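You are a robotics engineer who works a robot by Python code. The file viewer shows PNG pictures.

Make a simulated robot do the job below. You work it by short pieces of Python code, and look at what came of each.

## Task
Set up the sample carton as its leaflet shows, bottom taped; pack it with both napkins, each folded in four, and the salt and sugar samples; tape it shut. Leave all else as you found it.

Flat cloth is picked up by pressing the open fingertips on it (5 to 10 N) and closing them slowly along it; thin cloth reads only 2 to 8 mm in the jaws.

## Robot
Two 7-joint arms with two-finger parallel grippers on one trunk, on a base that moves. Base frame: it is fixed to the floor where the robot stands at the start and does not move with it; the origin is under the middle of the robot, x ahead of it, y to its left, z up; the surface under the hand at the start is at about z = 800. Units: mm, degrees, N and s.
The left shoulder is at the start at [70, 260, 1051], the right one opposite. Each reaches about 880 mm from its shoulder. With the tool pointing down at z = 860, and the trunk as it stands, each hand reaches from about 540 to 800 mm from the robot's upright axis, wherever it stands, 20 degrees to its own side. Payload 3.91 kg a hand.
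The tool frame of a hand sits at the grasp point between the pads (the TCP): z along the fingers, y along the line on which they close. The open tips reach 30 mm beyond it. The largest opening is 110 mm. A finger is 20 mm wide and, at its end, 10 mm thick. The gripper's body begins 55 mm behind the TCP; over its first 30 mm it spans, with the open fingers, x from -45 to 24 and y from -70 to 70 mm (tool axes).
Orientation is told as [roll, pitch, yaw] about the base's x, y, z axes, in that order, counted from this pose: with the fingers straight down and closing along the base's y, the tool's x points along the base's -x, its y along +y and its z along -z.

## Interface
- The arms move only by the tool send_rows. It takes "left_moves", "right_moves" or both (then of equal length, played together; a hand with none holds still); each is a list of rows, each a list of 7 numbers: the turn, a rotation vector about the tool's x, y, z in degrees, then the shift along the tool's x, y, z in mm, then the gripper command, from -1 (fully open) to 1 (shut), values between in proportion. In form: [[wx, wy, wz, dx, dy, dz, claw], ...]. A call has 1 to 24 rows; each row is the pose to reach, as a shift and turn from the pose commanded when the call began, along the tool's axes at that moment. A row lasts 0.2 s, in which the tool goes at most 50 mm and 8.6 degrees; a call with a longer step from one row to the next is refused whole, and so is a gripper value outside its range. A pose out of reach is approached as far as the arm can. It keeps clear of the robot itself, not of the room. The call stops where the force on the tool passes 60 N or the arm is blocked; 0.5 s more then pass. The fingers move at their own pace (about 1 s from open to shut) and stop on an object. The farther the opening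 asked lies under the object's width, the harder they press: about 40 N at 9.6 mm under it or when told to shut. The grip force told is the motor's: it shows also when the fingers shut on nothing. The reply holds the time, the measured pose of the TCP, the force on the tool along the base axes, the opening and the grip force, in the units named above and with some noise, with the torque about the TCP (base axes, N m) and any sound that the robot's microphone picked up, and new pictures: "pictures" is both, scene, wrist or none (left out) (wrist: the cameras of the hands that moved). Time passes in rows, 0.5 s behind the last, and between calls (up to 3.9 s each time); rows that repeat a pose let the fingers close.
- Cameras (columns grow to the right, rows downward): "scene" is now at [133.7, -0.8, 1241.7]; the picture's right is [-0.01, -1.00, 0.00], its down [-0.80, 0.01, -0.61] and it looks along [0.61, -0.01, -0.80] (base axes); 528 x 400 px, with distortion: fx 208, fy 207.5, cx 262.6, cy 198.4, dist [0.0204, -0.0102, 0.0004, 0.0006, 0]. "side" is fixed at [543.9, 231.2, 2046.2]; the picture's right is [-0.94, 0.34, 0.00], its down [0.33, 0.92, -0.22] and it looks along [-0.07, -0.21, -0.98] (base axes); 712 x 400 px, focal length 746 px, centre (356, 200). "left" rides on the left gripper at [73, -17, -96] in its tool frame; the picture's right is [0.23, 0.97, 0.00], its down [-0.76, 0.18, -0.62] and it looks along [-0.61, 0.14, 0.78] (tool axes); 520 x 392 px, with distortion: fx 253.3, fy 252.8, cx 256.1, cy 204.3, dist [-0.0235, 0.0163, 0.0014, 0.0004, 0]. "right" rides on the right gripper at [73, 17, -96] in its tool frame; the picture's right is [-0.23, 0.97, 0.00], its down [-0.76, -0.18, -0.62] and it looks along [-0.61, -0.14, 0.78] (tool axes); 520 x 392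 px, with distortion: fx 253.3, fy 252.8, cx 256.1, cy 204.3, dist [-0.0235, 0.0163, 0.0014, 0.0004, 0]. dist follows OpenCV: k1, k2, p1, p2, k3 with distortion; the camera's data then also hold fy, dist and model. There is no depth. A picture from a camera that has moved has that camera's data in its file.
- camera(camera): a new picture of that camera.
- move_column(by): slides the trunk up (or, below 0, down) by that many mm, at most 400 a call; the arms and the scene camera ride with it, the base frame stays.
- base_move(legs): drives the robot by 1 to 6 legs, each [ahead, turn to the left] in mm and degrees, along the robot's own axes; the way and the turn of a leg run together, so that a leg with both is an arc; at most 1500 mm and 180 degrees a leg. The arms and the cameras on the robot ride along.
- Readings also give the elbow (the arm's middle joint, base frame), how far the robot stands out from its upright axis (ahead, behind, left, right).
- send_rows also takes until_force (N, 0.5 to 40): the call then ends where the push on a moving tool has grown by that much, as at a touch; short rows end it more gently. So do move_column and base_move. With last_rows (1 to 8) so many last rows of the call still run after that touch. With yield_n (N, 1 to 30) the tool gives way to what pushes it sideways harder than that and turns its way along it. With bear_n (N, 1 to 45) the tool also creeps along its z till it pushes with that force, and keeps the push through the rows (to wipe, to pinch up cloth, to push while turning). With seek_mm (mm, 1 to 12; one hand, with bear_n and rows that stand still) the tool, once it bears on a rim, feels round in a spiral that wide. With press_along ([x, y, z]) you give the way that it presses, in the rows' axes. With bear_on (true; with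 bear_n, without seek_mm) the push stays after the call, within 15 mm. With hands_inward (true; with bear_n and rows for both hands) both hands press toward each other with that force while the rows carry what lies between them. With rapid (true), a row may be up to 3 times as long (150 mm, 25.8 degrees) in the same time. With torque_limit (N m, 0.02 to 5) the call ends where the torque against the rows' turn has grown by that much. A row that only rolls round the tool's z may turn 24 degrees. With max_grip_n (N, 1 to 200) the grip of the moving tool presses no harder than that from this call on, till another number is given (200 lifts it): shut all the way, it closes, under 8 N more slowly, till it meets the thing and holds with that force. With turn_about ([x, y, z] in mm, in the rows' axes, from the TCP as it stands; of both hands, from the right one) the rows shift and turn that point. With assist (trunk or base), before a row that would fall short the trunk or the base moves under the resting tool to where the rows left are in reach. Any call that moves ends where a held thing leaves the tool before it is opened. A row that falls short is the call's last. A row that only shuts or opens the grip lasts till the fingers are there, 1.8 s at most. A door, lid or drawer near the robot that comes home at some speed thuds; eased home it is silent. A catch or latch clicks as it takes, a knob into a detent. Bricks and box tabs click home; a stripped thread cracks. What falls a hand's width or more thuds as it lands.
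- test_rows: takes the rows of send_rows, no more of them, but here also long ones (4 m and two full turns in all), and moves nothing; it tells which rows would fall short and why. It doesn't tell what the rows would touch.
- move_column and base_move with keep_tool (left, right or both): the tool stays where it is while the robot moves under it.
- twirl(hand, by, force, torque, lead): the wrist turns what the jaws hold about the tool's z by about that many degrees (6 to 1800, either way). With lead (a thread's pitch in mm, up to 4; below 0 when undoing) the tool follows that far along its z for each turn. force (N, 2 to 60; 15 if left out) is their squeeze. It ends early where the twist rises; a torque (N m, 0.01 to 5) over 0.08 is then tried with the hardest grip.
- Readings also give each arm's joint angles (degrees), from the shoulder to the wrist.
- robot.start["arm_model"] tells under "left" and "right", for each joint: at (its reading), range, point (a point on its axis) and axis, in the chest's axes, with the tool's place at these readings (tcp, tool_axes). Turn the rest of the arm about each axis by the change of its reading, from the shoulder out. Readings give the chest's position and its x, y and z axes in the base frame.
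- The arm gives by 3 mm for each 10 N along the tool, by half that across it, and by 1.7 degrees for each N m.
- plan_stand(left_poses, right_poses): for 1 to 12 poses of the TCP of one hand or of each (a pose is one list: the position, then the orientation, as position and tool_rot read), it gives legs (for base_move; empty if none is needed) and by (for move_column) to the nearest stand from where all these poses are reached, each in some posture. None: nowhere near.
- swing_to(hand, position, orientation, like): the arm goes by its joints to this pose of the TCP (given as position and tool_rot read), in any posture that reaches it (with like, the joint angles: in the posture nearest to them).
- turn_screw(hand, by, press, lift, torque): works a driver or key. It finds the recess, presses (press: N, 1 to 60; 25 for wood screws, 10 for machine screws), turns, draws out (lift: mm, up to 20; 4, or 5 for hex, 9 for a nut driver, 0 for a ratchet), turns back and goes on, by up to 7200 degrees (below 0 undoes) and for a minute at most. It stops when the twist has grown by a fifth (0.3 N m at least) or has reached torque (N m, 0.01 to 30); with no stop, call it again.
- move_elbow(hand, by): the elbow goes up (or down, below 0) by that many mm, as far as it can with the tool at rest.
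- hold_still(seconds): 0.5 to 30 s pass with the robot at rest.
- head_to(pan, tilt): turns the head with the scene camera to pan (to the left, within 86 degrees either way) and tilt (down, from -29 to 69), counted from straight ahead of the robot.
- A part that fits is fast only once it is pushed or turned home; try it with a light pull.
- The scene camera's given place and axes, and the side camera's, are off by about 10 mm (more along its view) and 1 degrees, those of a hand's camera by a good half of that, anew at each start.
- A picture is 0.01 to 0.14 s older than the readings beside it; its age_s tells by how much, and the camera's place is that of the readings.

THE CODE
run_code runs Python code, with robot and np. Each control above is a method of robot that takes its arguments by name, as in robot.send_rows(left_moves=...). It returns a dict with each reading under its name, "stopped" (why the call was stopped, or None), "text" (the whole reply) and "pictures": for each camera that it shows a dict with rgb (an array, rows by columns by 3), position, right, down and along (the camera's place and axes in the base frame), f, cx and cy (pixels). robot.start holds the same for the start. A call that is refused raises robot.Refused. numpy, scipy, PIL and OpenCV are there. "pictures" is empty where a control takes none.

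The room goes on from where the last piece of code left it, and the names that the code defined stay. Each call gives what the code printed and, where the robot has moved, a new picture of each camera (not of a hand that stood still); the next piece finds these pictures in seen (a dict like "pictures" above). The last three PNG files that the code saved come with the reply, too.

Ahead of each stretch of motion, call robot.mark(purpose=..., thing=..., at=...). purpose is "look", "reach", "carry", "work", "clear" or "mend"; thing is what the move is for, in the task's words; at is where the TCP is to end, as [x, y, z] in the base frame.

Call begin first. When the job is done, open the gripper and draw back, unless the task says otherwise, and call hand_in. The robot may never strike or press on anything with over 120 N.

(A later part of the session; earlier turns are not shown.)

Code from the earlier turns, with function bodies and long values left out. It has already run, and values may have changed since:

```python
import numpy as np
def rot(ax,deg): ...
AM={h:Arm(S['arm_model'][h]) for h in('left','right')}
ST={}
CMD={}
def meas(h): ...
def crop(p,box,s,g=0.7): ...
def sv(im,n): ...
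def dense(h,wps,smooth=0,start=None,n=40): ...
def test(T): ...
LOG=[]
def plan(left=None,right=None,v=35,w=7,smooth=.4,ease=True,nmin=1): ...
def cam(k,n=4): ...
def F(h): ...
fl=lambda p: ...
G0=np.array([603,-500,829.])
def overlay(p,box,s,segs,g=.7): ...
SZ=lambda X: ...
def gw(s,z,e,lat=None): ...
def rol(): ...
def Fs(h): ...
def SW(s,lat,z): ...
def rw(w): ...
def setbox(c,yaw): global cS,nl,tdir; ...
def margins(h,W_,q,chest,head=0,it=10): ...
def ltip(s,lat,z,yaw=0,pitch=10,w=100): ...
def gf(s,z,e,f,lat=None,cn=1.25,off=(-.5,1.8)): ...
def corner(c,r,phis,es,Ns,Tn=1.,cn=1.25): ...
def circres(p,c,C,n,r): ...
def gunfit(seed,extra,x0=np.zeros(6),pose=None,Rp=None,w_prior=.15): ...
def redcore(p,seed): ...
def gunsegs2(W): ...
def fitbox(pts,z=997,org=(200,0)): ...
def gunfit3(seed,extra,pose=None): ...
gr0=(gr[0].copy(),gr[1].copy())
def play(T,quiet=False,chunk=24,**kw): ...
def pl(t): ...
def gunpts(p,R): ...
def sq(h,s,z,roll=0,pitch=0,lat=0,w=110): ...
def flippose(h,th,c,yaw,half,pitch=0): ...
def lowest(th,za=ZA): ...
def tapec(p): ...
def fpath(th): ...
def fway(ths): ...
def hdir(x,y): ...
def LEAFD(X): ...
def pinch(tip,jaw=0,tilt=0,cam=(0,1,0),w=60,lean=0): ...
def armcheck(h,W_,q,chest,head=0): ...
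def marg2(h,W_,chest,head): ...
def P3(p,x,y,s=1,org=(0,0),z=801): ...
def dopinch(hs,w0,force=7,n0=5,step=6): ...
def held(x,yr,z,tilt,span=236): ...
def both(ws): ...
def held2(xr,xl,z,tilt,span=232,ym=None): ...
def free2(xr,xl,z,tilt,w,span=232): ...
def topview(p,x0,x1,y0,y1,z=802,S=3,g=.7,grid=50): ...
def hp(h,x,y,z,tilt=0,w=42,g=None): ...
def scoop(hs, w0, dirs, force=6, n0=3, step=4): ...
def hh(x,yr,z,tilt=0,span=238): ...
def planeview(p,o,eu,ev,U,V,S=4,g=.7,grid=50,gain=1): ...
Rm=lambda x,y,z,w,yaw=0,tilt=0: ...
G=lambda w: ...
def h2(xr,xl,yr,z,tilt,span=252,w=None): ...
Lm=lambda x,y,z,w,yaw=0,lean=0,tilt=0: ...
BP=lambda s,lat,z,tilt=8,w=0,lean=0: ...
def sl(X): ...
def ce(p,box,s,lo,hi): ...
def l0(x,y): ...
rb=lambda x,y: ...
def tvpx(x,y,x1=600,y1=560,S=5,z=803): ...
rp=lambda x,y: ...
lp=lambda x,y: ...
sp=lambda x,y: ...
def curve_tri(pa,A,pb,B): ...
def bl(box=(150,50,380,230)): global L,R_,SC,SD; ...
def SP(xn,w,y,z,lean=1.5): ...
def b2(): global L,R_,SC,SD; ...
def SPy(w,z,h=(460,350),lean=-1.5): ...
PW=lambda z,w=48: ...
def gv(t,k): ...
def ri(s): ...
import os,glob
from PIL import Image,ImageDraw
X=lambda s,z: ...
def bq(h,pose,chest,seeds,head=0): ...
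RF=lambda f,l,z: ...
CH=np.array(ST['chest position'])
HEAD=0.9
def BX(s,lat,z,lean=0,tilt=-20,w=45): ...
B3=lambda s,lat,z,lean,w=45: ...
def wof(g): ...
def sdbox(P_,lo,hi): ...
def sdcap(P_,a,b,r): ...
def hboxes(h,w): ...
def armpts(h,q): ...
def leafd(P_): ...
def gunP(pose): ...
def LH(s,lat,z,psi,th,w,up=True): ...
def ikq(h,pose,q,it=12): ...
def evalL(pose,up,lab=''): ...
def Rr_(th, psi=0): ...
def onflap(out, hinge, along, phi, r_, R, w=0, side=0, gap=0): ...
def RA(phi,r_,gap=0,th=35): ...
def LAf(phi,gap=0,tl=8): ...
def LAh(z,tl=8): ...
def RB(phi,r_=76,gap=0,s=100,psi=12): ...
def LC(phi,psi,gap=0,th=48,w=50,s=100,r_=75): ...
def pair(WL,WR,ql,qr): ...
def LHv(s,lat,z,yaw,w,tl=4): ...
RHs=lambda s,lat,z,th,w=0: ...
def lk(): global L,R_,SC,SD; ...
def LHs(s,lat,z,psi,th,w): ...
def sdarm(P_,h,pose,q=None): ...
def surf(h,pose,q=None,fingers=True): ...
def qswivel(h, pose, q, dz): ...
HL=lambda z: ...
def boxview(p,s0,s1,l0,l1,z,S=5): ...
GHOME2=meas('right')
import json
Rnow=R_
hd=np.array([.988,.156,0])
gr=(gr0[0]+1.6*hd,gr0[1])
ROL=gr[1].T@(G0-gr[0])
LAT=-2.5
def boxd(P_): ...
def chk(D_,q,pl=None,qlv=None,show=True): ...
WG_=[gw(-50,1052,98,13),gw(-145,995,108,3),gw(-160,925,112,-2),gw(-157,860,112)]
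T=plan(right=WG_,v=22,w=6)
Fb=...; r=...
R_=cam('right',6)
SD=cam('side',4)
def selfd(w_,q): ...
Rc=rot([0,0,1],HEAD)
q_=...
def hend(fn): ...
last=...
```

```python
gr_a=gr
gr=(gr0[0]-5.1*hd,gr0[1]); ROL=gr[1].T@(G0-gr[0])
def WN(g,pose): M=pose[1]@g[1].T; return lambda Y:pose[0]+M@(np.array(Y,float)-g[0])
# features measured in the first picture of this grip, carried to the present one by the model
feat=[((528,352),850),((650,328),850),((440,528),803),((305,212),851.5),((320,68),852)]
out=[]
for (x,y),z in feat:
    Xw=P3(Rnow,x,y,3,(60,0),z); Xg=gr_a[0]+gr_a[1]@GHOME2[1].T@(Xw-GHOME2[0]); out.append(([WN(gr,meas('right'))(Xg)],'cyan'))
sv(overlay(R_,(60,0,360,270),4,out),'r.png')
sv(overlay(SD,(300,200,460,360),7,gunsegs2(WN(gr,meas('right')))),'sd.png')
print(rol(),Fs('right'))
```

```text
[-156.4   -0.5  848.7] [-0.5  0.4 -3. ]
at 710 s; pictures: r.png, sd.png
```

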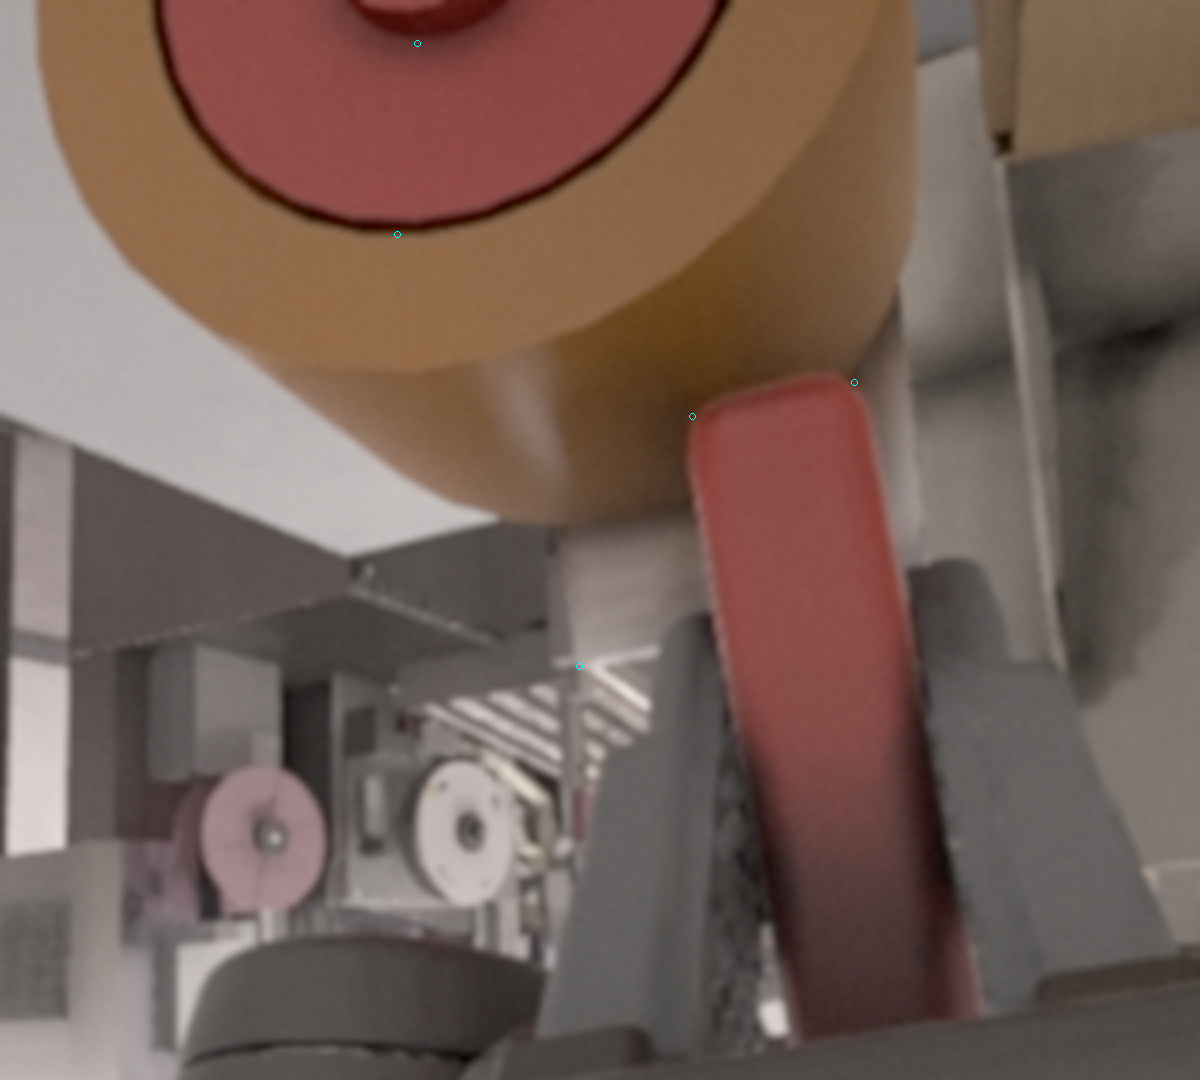

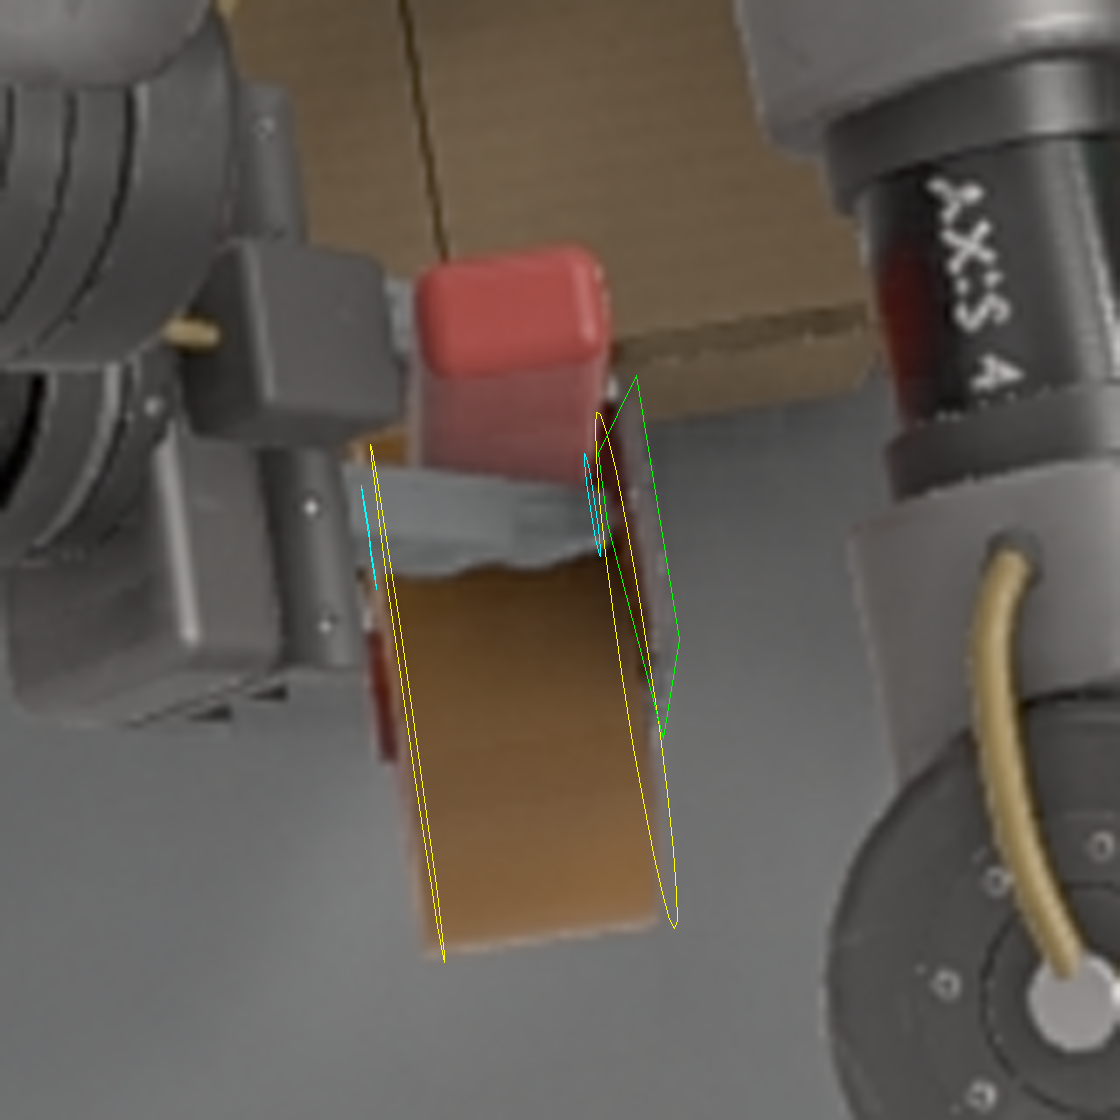

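```python
import inspect
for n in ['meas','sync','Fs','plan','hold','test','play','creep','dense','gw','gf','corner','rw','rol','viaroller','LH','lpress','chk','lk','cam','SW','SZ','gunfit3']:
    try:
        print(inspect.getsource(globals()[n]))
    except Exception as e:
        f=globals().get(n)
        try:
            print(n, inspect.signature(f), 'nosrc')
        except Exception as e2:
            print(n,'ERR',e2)
print(LAT, ROL, hd, gr)
```

```text
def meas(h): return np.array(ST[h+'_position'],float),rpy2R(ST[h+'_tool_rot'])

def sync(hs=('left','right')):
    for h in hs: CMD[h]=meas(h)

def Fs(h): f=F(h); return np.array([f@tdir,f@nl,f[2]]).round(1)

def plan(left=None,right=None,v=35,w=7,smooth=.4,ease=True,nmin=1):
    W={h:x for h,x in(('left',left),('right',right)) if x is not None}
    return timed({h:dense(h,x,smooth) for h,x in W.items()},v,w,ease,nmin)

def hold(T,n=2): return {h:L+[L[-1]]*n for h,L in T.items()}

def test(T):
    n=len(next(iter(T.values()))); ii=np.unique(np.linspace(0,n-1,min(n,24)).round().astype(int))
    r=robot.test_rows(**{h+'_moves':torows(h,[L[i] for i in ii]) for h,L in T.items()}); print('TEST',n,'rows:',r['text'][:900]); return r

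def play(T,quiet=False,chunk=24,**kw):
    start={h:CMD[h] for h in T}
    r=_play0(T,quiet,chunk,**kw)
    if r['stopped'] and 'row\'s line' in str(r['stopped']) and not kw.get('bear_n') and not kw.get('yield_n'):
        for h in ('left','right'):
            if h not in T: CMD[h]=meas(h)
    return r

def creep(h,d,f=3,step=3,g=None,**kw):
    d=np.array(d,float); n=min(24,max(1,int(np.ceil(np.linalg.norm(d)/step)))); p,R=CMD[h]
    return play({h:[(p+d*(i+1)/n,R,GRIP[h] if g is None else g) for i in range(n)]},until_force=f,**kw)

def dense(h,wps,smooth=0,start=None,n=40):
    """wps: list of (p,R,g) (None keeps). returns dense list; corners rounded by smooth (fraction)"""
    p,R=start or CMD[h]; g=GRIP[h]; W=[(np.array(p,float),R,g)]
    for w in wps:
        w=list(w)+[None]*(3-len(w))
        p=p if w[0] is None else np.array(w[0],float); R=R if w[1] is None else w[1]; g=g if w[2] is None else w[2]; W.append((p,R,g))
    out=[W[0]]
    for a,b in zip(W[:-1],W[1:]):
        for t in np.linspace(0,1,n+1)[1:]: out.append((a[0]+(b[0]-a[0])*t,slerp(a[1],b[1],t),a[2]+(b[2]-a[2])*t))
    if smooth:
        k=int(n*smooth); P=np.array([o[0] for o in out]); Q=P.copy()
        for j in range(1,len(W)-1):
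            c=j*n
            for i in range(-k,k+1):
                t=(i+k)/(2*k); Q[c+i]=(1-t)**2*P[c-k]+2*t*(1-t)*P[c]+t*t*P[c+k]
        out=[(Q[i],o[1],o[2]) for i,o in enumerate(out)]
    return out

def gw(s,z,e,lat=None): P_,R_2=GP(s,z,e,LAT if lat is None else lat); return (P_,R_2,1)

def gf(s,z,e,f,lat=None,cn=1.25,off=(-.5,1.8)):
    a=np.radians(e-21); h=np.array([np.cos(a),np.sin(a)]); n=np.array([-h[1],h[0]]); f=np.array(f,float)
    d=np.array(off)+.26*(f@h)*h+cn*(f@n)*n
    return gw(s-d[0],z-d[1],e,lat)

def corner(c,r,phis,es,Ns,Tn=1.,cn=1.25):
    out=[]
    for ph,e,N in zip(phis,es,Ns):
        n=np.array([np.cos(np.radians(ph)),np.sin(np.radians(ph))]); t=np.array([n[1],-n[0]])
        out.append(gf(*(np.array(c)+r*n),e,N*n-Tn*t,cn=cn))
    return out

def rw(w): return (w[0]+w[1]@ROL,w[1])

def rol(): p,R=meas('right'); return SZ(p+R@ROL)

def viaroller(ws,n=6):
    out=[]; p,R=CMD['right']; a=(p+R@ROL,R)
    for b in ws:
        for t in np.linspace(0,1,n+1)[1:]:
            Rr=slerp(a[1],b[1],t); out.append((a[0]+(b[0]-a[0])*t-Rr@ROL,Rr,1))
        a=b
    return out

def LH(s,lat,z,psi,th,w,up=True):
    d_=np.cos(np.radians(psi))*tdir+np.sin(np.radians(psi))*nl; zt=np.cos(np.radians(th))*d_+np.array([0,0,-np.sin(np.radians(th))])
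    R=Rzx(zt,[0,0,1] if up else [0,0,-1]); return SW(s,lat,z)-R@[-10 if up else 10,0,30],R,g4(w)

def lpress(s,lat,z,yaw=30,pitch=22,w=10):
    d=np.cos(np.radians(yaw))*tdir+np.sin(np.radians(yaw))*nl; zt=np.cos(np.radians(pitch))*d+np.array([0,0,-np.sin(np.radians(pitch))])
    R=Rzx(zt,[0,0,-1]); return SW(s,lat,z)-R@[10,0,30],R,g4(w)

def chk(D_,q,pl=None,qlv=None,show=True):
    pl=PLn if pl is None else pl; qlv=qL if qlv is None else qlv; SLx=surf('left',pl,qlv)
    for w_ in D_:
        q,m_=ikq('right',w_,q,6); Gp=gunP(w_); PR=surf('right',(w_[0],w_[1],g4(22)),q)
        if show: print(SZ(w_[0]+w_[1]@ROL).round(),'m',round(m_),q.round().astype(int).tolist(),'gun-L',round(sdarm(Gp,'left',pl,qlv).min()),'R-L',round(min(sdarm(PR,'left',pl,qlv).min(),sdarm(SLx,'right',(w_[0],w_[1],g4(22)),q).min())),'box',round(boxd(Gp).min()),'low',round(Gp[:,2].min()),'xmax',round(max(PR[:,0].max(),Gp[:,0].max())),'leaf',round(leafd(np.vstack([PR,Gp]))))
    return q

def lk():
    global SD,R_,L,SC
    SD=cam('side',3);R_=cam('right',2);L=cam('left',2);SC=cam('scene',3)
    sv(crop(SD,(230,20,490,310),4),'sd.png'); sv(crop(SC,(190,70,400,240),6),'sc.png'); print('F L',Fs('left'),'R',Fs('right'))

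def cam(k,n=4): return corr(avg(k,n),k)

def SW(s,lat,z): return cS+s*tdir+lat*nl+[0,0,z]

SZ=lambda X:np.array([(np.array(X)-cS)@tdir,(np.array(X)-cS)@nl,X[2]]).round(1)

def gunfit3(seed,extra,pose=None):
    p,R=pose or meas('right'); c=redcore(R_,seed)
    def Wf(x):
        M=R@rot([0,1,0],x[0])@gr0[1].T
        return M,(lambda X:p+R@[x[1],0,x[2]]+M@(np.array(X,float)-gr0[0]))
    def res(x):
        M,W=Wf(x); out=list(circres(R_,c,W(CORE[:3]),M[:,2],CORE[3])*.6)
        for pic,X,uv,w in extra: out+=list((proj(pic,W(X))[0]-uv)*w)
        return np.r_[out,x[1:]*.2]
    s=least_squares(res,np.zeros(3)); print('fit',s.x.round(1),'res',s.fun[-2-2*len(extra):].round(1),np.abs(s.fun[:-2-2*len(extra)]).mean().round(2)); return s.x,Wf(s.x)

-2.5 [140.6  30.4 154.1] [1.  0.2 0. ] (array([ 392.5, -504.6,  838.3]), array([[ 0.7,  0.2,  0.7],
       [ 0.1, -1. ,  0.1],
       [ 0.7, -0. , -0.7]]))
at 710 s; pictures: none, as the robot has not moved
```

```python
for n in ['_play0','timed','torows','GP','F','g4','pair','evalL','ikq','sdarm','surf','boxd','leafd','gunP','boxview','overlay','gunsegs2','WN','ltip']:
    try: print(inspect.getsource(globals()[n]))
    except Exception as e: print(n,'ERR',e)
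lk(); sv(R_['rgb'] if isinstance(R_,dict) else R_,'r.png')
print(rol(), SZ(meas('left')[0]), ST['left_joints'] if 'left_joints' in ST else list(ST.keys()))
```

```text
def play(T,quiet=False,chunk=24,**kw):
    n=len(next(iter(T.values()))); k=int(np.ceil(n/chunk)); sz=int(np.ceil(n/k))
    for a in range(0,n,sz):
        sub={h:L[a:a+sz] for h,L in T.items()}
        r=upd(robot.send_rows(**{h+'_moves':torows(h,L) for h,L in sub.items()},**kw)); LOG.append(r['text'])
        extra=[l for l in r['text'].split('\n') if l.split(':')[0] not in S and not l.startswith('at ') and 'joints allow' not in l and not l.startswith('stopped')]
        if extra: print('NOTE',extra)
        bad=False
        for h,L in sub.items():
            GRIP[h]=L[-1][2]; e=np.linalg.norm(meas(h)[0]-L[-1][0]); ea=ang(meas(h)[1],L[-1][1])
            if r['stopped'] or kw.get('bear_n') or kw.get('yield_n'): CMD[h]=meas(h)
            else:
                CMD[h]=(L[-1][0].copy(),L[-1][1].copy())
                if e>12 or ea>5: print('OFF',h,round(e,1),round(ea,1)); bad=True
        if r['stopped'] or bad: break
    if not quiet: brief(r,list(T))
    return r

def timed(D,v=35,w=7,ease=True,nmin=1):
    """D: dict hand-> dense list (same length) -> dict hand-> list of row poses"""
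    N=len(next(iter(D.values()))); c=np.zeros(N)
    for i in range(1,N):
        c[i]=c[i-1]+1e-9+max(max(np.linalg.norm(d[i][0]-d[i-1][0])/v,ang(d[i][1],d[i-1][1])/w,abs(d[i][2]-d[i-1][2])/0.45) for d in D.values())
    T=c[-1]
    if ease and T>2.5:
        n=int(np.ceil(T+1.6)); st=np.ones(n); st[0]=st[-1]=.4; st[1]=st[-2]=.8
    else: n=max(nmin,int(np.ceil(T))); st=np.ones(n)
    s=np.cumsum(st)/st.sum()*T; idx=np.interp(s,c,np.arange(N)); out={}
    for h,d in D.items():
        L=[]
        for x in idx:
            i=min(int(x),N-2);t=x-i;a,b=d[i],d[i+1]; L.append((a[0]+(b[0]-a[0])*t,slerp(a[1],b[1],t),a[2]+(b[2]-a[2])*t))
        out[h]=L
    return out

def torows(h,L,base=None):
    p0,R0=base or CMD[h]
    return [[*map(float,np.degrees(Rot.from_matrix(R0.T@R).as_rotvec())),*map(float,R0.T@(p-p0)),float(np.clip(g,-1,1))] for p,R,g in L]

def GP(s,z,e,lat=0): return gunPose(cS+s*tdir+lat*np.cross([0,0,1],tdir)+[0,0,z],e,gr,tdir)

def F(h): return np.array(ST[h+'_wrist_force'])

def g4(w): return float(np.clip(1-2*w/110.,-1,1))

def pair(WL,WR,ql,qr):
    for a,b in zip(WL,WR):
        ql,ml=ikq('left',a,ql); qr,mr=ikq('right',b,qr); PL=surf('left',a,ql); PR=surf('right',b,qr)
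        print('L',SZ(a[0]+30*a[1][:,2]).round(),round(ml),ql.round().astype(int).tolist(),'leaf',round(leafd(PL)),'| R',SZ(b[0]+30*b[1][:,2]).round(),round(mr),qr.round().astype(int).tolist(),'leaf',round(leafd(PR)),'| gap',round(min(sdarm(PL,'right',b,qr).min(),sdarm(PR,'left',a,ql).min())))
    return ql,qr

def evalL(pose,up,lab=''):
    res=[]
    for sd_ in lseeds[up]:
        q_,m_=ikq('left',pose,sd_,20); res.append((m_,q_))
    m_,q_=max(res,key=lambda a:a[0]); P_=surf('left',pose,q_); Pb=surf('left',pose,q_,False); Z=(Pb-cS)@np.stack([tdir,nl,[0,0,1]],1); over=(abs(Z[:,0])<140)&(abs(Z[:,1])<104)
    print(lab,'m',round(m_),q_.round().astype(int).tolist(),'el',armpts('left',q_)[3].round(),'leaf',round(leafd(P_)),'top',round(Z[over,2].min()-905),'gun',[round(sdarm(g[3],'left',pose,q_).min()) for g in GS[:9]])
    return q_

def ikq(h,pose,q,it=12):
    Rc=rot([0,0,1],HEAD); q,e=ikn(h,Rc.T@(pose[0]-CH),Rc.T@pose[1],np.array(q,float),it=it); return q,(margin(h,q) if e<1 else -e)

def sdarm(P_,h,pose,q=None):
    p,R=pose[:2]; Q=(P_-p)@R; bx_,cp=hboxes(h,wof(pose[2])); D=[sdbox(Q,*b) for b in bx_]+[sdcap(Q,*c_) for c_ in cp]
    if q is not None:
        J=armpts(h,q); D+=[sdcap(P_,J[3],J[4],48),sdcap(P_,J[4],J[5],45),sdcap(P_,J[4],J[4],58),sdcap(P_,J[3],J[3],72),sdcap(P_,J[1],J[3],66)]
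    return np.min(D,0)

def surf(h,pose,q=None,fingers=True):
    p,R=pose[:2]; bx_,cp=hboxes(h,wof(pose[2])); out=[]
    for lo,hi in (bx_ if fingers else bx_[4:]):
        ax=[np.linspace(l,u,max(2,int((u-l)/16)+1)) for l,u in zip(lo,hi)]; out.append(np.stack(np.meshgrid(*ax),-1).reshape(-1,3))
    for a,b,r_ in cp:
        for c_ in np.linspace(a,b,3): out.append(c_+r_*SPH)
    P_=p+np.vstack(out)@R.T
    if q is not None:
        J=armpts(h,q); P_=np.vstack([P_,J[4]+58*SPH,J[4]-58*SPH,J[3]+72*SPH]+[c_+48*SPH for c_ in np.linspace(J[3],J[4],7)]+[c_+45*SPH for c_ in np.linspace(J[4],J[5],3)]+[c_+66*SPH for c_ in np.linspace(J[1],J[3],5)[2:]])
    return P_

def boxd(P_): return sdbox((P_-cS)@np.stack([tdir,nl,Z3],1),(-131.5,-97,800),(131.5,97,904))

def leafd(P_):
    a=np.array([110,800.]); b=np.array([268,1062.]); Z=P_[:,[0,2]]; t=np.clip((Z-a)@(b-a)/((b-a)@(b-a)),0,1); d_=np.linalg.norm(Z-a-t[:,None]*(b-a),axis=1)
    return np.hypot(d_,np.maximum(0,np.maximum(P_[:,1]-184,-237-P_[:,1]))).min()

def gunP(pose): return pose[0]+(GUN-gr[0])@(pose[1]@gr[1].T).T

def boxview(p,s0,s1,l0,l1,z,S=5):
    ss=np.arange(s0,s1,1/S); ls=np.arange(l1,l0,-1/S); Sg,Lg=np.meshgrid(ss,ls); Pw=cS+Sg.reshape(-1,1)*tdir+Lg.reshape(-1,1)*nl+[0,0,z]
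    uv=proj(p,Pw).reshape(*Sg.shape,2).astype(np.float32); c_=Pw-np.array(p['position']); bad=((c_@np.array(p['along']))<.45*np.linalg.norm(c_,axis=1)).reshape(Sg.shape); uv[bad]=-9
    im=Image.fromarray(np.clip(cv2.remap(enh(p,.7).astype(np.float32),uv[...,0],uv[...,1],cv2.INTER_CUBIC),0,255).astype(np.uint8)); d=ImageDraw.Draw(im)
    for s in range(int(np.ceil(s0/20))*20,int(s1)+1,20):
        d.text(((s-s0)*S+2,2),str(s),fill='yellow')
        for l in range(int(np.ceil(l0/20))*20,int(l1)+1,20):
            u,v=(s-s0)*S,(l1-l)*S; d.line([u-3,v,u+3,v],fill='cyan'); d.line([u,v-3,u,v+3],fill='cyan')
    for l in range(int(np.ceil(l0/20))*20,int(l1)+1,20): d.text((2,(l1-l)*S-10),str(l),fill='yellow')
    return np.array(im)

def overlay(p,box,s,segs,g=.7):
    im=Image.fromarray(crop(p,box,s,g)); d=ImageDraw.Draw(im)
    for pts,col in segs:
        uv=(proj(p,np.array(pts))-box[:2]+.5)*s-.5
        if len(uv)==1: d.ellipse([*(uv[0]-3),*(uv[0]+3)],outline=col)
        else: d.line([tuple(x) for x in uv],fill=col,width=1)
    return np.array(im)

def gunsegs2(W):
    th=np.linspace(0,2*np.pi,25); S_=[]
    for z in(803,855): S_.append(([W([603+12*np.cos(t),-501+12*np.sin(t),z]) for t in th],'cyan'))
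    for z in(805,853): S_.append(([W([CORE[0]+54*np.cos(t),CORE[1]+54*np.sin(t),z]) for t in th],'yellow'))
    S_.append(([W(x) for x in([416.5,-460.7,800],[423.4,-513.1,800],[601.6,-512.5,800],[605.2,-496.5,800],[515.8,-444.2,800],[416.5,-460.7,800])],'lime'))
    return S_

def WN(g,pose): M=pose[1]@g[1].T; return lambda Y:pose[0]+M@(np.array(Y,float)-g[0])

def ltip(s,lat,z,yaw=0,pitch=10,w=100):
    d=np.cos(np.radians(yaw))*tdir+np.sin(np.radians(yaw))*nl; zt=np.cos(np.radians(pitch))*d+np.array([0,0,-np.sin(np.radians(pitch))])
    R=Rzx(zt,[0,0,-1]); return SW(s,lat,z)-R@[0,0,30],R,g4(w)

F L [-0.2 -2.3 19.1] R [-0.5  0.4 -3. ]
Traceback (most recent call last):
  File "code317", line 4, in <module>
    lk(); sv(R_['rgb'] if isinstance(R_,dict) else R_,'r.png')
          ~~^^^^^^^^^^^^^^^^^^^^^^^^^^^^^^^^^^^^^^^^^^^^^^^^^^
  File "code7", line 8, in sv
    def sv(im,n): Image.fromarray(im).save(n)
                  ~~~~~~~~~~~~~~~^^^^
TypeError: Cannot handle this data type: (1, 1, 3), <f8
at 710 s; pictures: sd.png, sc.png
```

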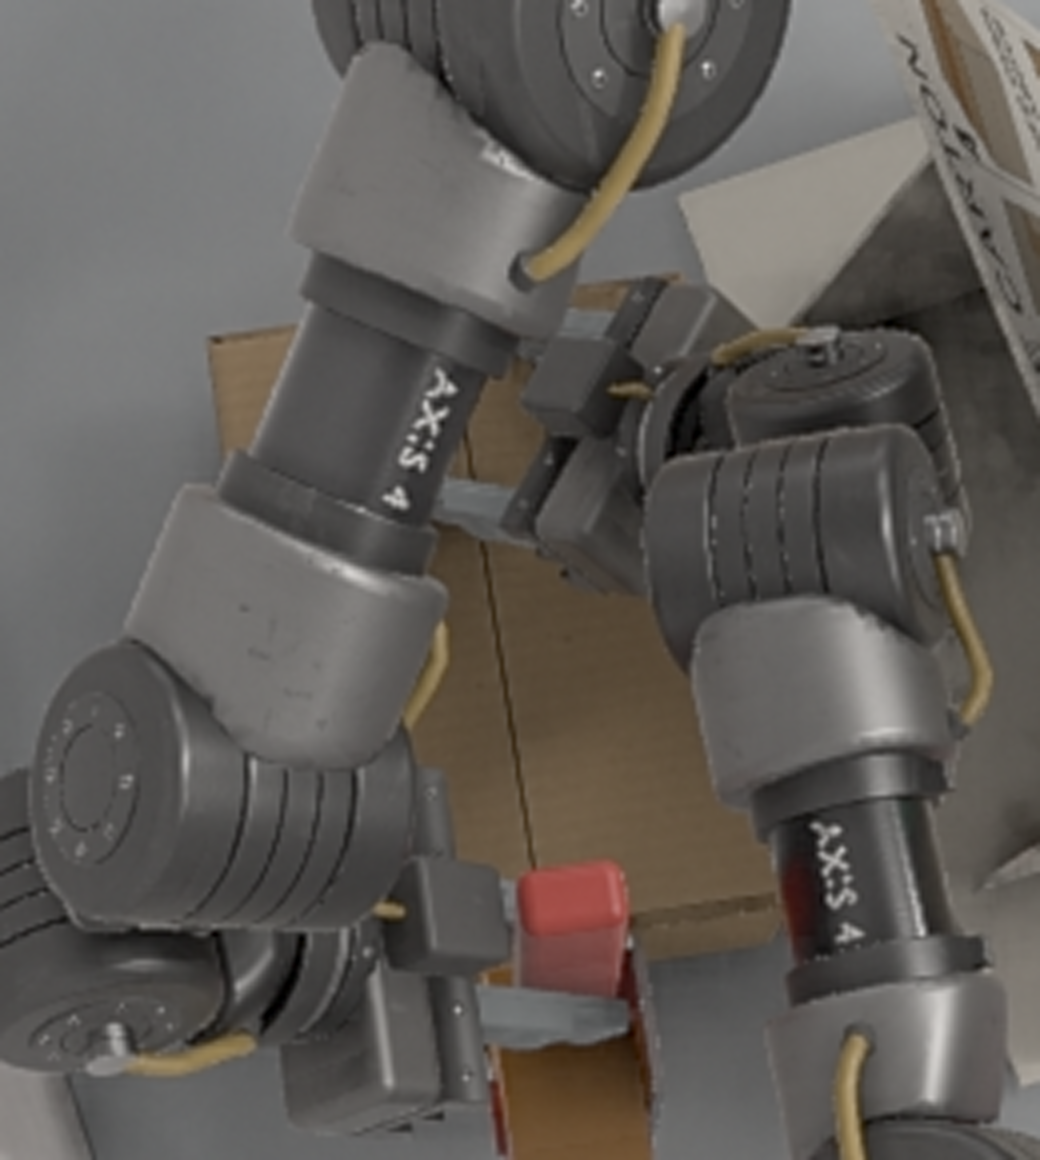

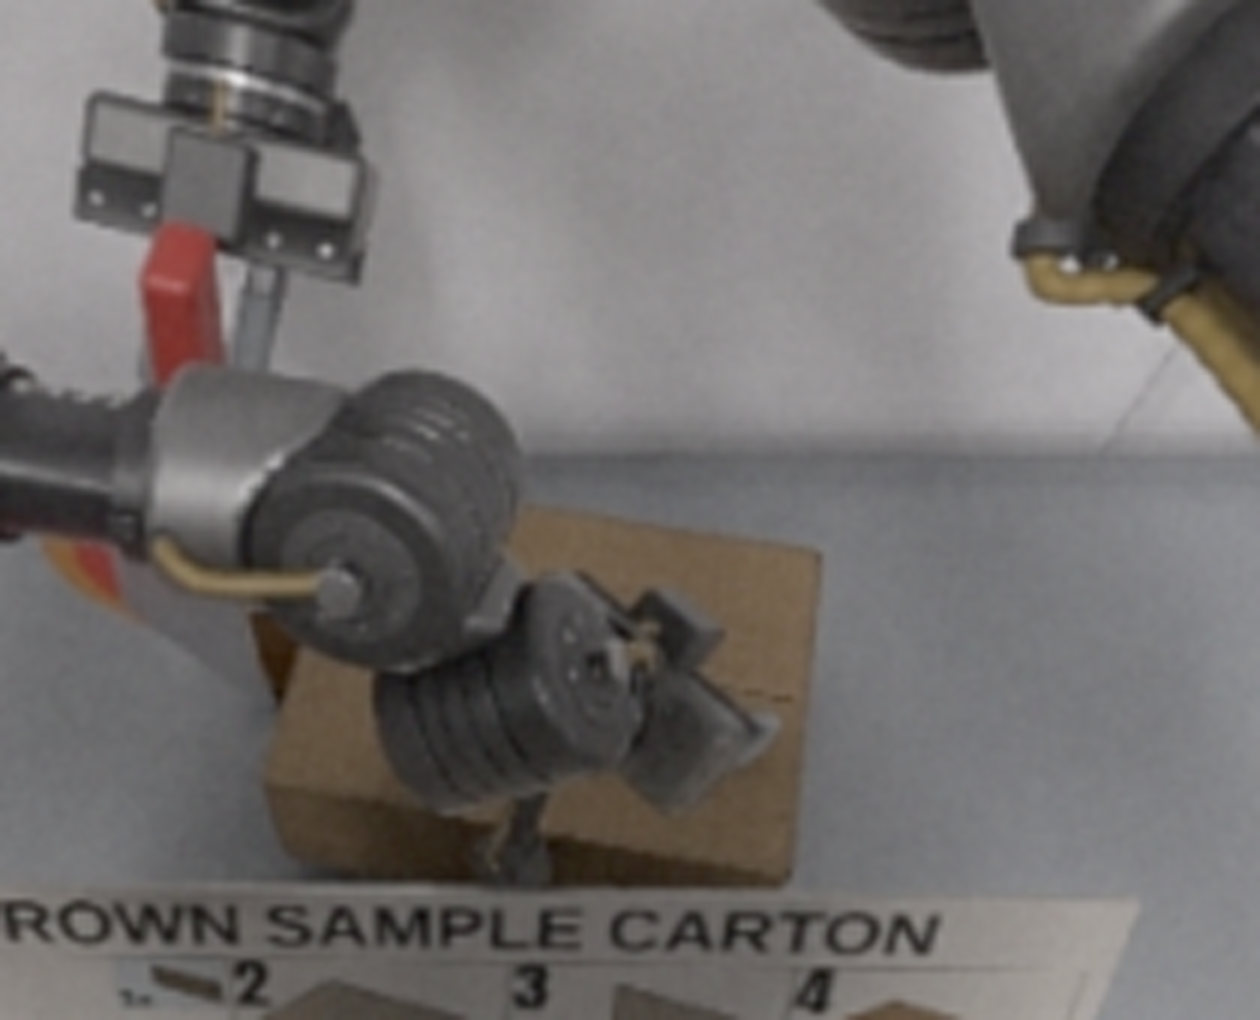

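```python
import linecache,os
ks=[k for k in linecache.cache if str(k).startswith('code')]
ks.sort(key=lambda k:int(k[4:]))
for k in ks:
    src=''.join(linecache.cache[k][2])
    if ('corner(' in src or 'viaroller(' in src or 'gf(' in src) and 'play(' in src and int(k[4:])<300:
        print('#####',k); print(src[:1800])
print(os.listdir('.'))
```

```text
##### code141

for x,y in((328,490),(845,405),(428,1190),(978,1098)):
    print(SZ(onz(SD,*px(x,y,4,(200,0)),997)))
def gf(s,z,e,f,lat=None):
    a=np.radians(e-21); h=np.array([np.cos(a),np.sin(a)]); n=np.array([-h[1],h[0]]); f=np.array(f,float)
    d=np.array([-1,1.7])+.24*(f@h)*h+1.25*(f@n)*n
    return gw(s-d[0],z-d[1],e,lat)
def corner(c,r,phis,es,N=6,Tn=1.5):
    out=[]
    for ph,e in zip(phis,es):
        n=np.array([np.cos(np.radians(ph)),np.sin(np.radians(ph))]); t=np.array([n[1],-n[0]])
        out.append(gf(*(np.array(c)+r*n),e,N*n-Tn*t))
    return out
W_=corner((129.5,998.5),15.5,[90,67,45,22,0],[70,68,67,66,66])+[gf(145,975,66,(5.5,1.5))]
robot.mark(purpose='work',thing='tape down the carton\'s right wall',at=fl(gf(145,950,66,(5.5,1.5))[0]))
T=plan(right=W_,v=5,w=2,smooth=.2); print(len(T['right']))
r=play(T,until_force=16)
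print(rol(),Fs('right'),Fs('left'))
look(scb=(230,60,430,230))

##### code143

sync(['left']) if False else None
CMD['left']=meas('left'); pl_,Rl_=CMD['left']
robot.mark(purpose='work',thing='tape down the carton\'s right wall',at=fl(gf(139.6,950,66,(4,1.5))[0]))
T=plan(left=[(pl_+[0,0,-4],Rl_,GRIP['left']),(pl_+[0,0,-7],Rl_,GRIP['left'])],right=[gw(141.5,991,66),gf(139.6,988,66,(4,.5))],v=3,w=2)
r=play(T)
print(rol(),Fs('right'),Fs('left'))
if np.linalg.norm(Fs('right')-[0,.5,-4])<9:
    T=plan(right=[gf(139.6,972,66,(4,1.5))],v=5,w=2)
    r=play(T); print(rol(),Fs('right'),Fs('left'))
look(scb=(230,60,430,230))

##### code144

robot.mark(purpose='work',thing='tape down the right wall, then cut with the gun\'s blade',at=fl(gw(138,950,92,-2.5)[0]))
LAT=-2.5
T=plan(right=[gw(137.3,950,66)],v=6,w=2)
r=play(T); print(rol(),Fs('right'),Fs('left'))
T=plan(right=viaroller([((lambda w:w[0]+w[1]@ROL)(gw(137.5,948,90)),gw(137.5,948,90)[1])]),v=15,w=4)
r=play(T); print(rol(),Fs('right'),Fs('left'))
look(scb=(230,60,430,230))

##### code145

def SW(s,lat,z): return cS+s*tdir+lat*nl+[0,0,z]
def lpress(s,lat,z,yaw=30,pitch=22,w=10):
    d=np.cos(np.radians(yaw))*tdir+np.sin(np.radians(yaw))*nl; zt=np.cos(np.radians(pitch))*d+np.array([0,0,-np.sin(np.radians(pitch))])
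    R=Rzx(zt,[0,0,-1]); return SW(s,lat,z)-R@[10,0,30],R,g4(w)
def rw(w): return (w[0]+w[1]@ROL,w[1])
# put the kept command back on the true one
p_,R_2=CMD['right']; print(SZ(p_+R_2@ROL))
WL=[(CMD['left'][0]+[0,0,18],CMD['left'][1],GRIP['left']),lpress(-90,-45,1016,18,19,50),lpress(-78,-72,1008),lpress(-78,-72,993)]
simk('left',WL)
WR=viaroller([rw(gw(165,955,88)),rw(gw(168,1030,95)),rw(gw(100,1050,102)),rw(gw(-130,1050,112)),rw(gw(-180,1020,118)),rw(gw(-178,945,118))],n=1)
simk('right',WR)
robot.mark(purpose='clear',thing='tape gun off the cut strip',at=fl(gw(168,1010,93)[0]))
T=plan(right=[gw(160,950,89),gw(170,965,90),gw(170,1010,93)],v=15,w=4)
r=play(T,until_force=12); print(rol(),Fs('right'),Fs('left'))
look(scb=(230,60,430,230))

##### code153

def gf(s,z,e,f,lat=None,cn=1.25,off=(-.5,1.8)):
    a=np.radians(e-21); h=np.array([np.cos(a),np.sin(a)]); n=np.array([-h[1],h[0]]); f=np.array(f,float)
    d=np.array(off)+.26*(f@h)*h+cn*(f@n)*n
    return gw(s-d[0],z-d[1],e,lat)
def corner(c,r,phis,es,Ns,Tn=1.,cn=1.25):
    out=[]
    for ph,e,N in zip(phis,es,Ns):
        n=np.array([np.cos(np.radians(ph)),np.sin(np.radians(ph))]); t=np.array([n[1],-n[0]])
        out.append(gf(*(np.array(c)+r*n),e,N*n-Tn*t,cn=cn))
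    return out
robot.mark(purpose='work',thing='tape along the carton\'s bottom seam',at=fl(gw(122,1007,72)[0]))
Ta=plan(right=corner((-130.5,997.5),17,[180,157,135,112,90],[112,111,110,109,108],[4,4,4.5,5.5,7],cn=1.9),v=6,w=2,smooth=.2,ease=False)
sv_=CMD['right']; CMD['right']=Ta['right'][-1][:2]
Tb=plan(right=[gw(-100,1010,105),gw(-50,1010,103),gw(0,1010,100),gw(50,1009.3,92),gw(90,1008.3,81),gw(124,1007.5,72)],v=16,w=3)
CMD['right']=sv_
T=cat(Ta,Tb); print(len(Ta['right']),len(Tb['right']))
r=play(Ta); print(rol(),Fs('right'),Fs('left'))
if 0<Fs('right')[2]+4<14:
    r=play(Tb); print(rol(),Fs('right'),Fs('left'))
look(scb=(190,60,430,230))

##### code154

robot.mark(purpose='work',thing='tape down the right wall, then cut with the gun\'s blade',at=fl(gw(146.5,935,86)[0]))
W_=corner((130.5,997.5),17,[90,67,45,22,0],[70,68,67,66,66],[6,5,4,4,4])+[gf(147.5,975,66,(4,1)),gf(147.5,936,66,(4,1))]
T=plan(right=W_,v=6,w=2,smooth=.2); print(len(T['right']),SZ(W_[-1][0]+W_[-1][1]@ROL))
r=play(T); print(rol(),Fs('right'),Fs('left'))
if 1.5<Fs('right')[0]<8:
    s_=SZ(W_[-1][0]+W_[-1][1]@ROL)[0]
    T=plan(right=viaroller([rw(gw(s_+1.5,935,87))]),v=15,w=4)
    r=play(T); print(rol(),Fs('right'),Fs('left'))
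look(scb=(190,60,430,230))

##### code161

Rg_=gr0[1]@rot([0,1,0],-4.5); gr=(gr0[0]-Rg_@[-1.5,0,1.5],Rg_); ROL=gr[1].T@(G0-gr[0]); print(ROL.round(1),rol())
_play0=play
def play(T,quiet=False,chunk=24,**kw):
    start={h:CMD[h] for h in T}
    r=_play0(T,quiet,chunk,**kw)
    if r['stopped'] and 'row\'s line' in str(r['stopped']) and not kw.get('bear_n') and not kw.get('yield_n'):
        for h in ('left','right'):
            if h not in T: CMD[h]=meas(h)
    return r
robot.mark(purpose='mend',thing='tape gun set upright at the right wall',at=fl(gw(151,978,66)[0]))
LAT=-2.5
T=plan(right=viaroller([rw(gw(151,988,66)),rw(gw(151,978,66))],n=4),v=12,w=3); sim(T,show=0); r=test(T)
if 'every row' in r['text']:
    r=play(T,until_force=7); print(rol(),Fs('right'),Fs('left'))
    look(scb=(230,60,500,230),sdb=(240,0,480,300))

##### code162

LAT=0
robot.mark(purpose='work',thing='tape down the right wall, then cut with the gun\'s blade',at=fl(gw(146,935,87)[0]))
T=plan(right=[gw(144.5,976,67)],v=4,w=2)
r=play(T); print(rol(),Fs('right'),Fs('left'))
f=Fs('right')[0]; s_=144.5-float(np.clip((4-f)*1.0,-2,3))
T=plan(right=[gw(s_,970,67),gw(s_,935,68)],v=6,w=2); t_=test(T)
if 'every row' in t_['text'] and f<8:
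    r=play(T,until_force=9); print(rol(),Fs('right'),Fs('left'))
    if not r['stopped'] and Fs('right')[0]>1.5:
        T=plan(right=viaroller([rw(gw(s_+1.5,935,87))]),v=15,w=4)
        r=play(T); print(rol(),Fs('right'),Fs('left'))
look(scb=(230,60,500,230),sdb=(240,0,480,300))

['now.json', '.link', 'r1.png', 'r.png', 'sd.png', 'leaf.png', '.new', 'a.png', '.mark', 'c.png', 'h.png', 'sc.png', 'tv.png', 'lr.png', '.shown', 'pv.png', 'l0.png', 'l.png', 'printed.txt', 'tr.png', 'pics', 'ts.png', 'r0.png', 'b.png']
at 710 s; pictures: none, as the robot has not moved
```

View /workdir/runs/start0/leaf.png

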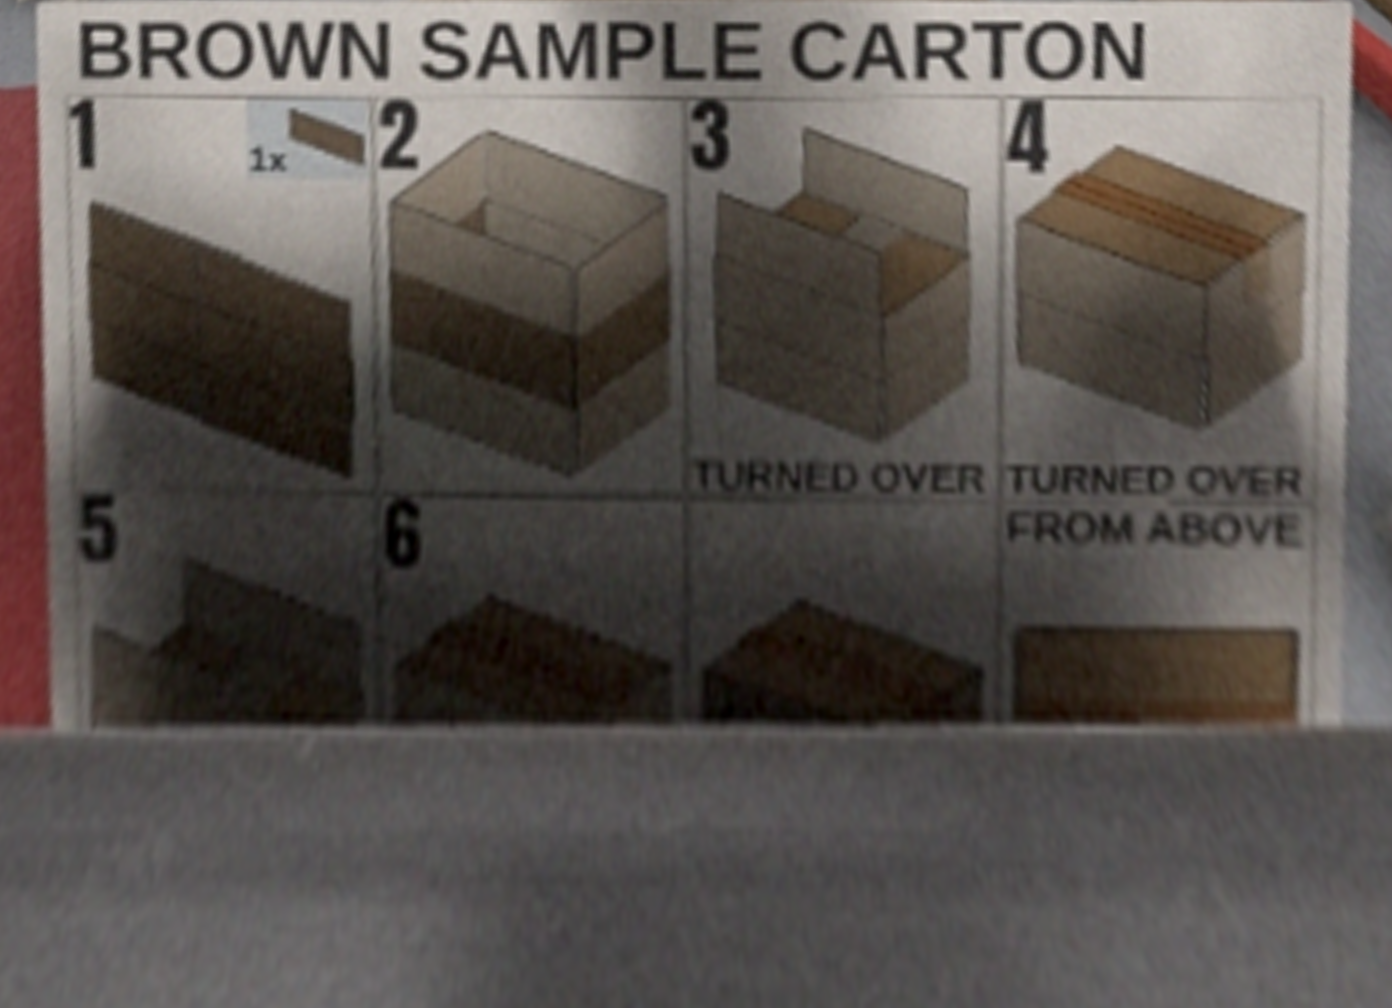

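```python
p_,R_2=CMD['right']; print('cmd roller',SZ(p_+R_2@ROL),'meas',rol())
LAT=-3.5
Wa=[gw(-140.5,856,112)]
T=plan(right=Wa,v=5,w=2); t_=test(T)
qR=np.array(ST['right_joint angles']); qR=chk([Wa[-1]],qR)
if 'every row' in t_['text']:
    robot.mark(purpose='work',thing="tape end onto the carton's left wall",at=fl(Wa[-1][0]))
    r=play(T); print(rol(),Fs('right')-Fb,Fs('left'))
    lk(); sv(crop(R_,(0,0,520,392),2),'r.png')
```

```text
cmd roller [-157.7   -2.5  853.3] meas [-156.4   -0.5  848.7]
TEST 6 rows: every row is in reach
[-140.   -4.  856.] m 8 [103, -15, -133, 56, -31, 80, 19] gun-L 27 R-L 55 box -5 low 843 xmax 672 leaf 185
NOTE ['heard: rip']
stopped: None | clock 711.2
R [491.4, 88.8, 1062.2] [-10.8, -44.3, 176.2] F [1.3, 4.4, -3.6] M [0.73, -0.15, 0.03] w 21.8 40.4 q [102, -16, -131, 52, -43, 80, 8]
[-147.    -2.3  851.6] [-4.1  0.  -0.6] [ 1.7 -2.  19.2]
F L [ 1.7 -2.  19.2] R [-4.6  0.4 -3.6]
at 711 s; pictures: scene, right, side, sd.png, sc.png, r.png
```

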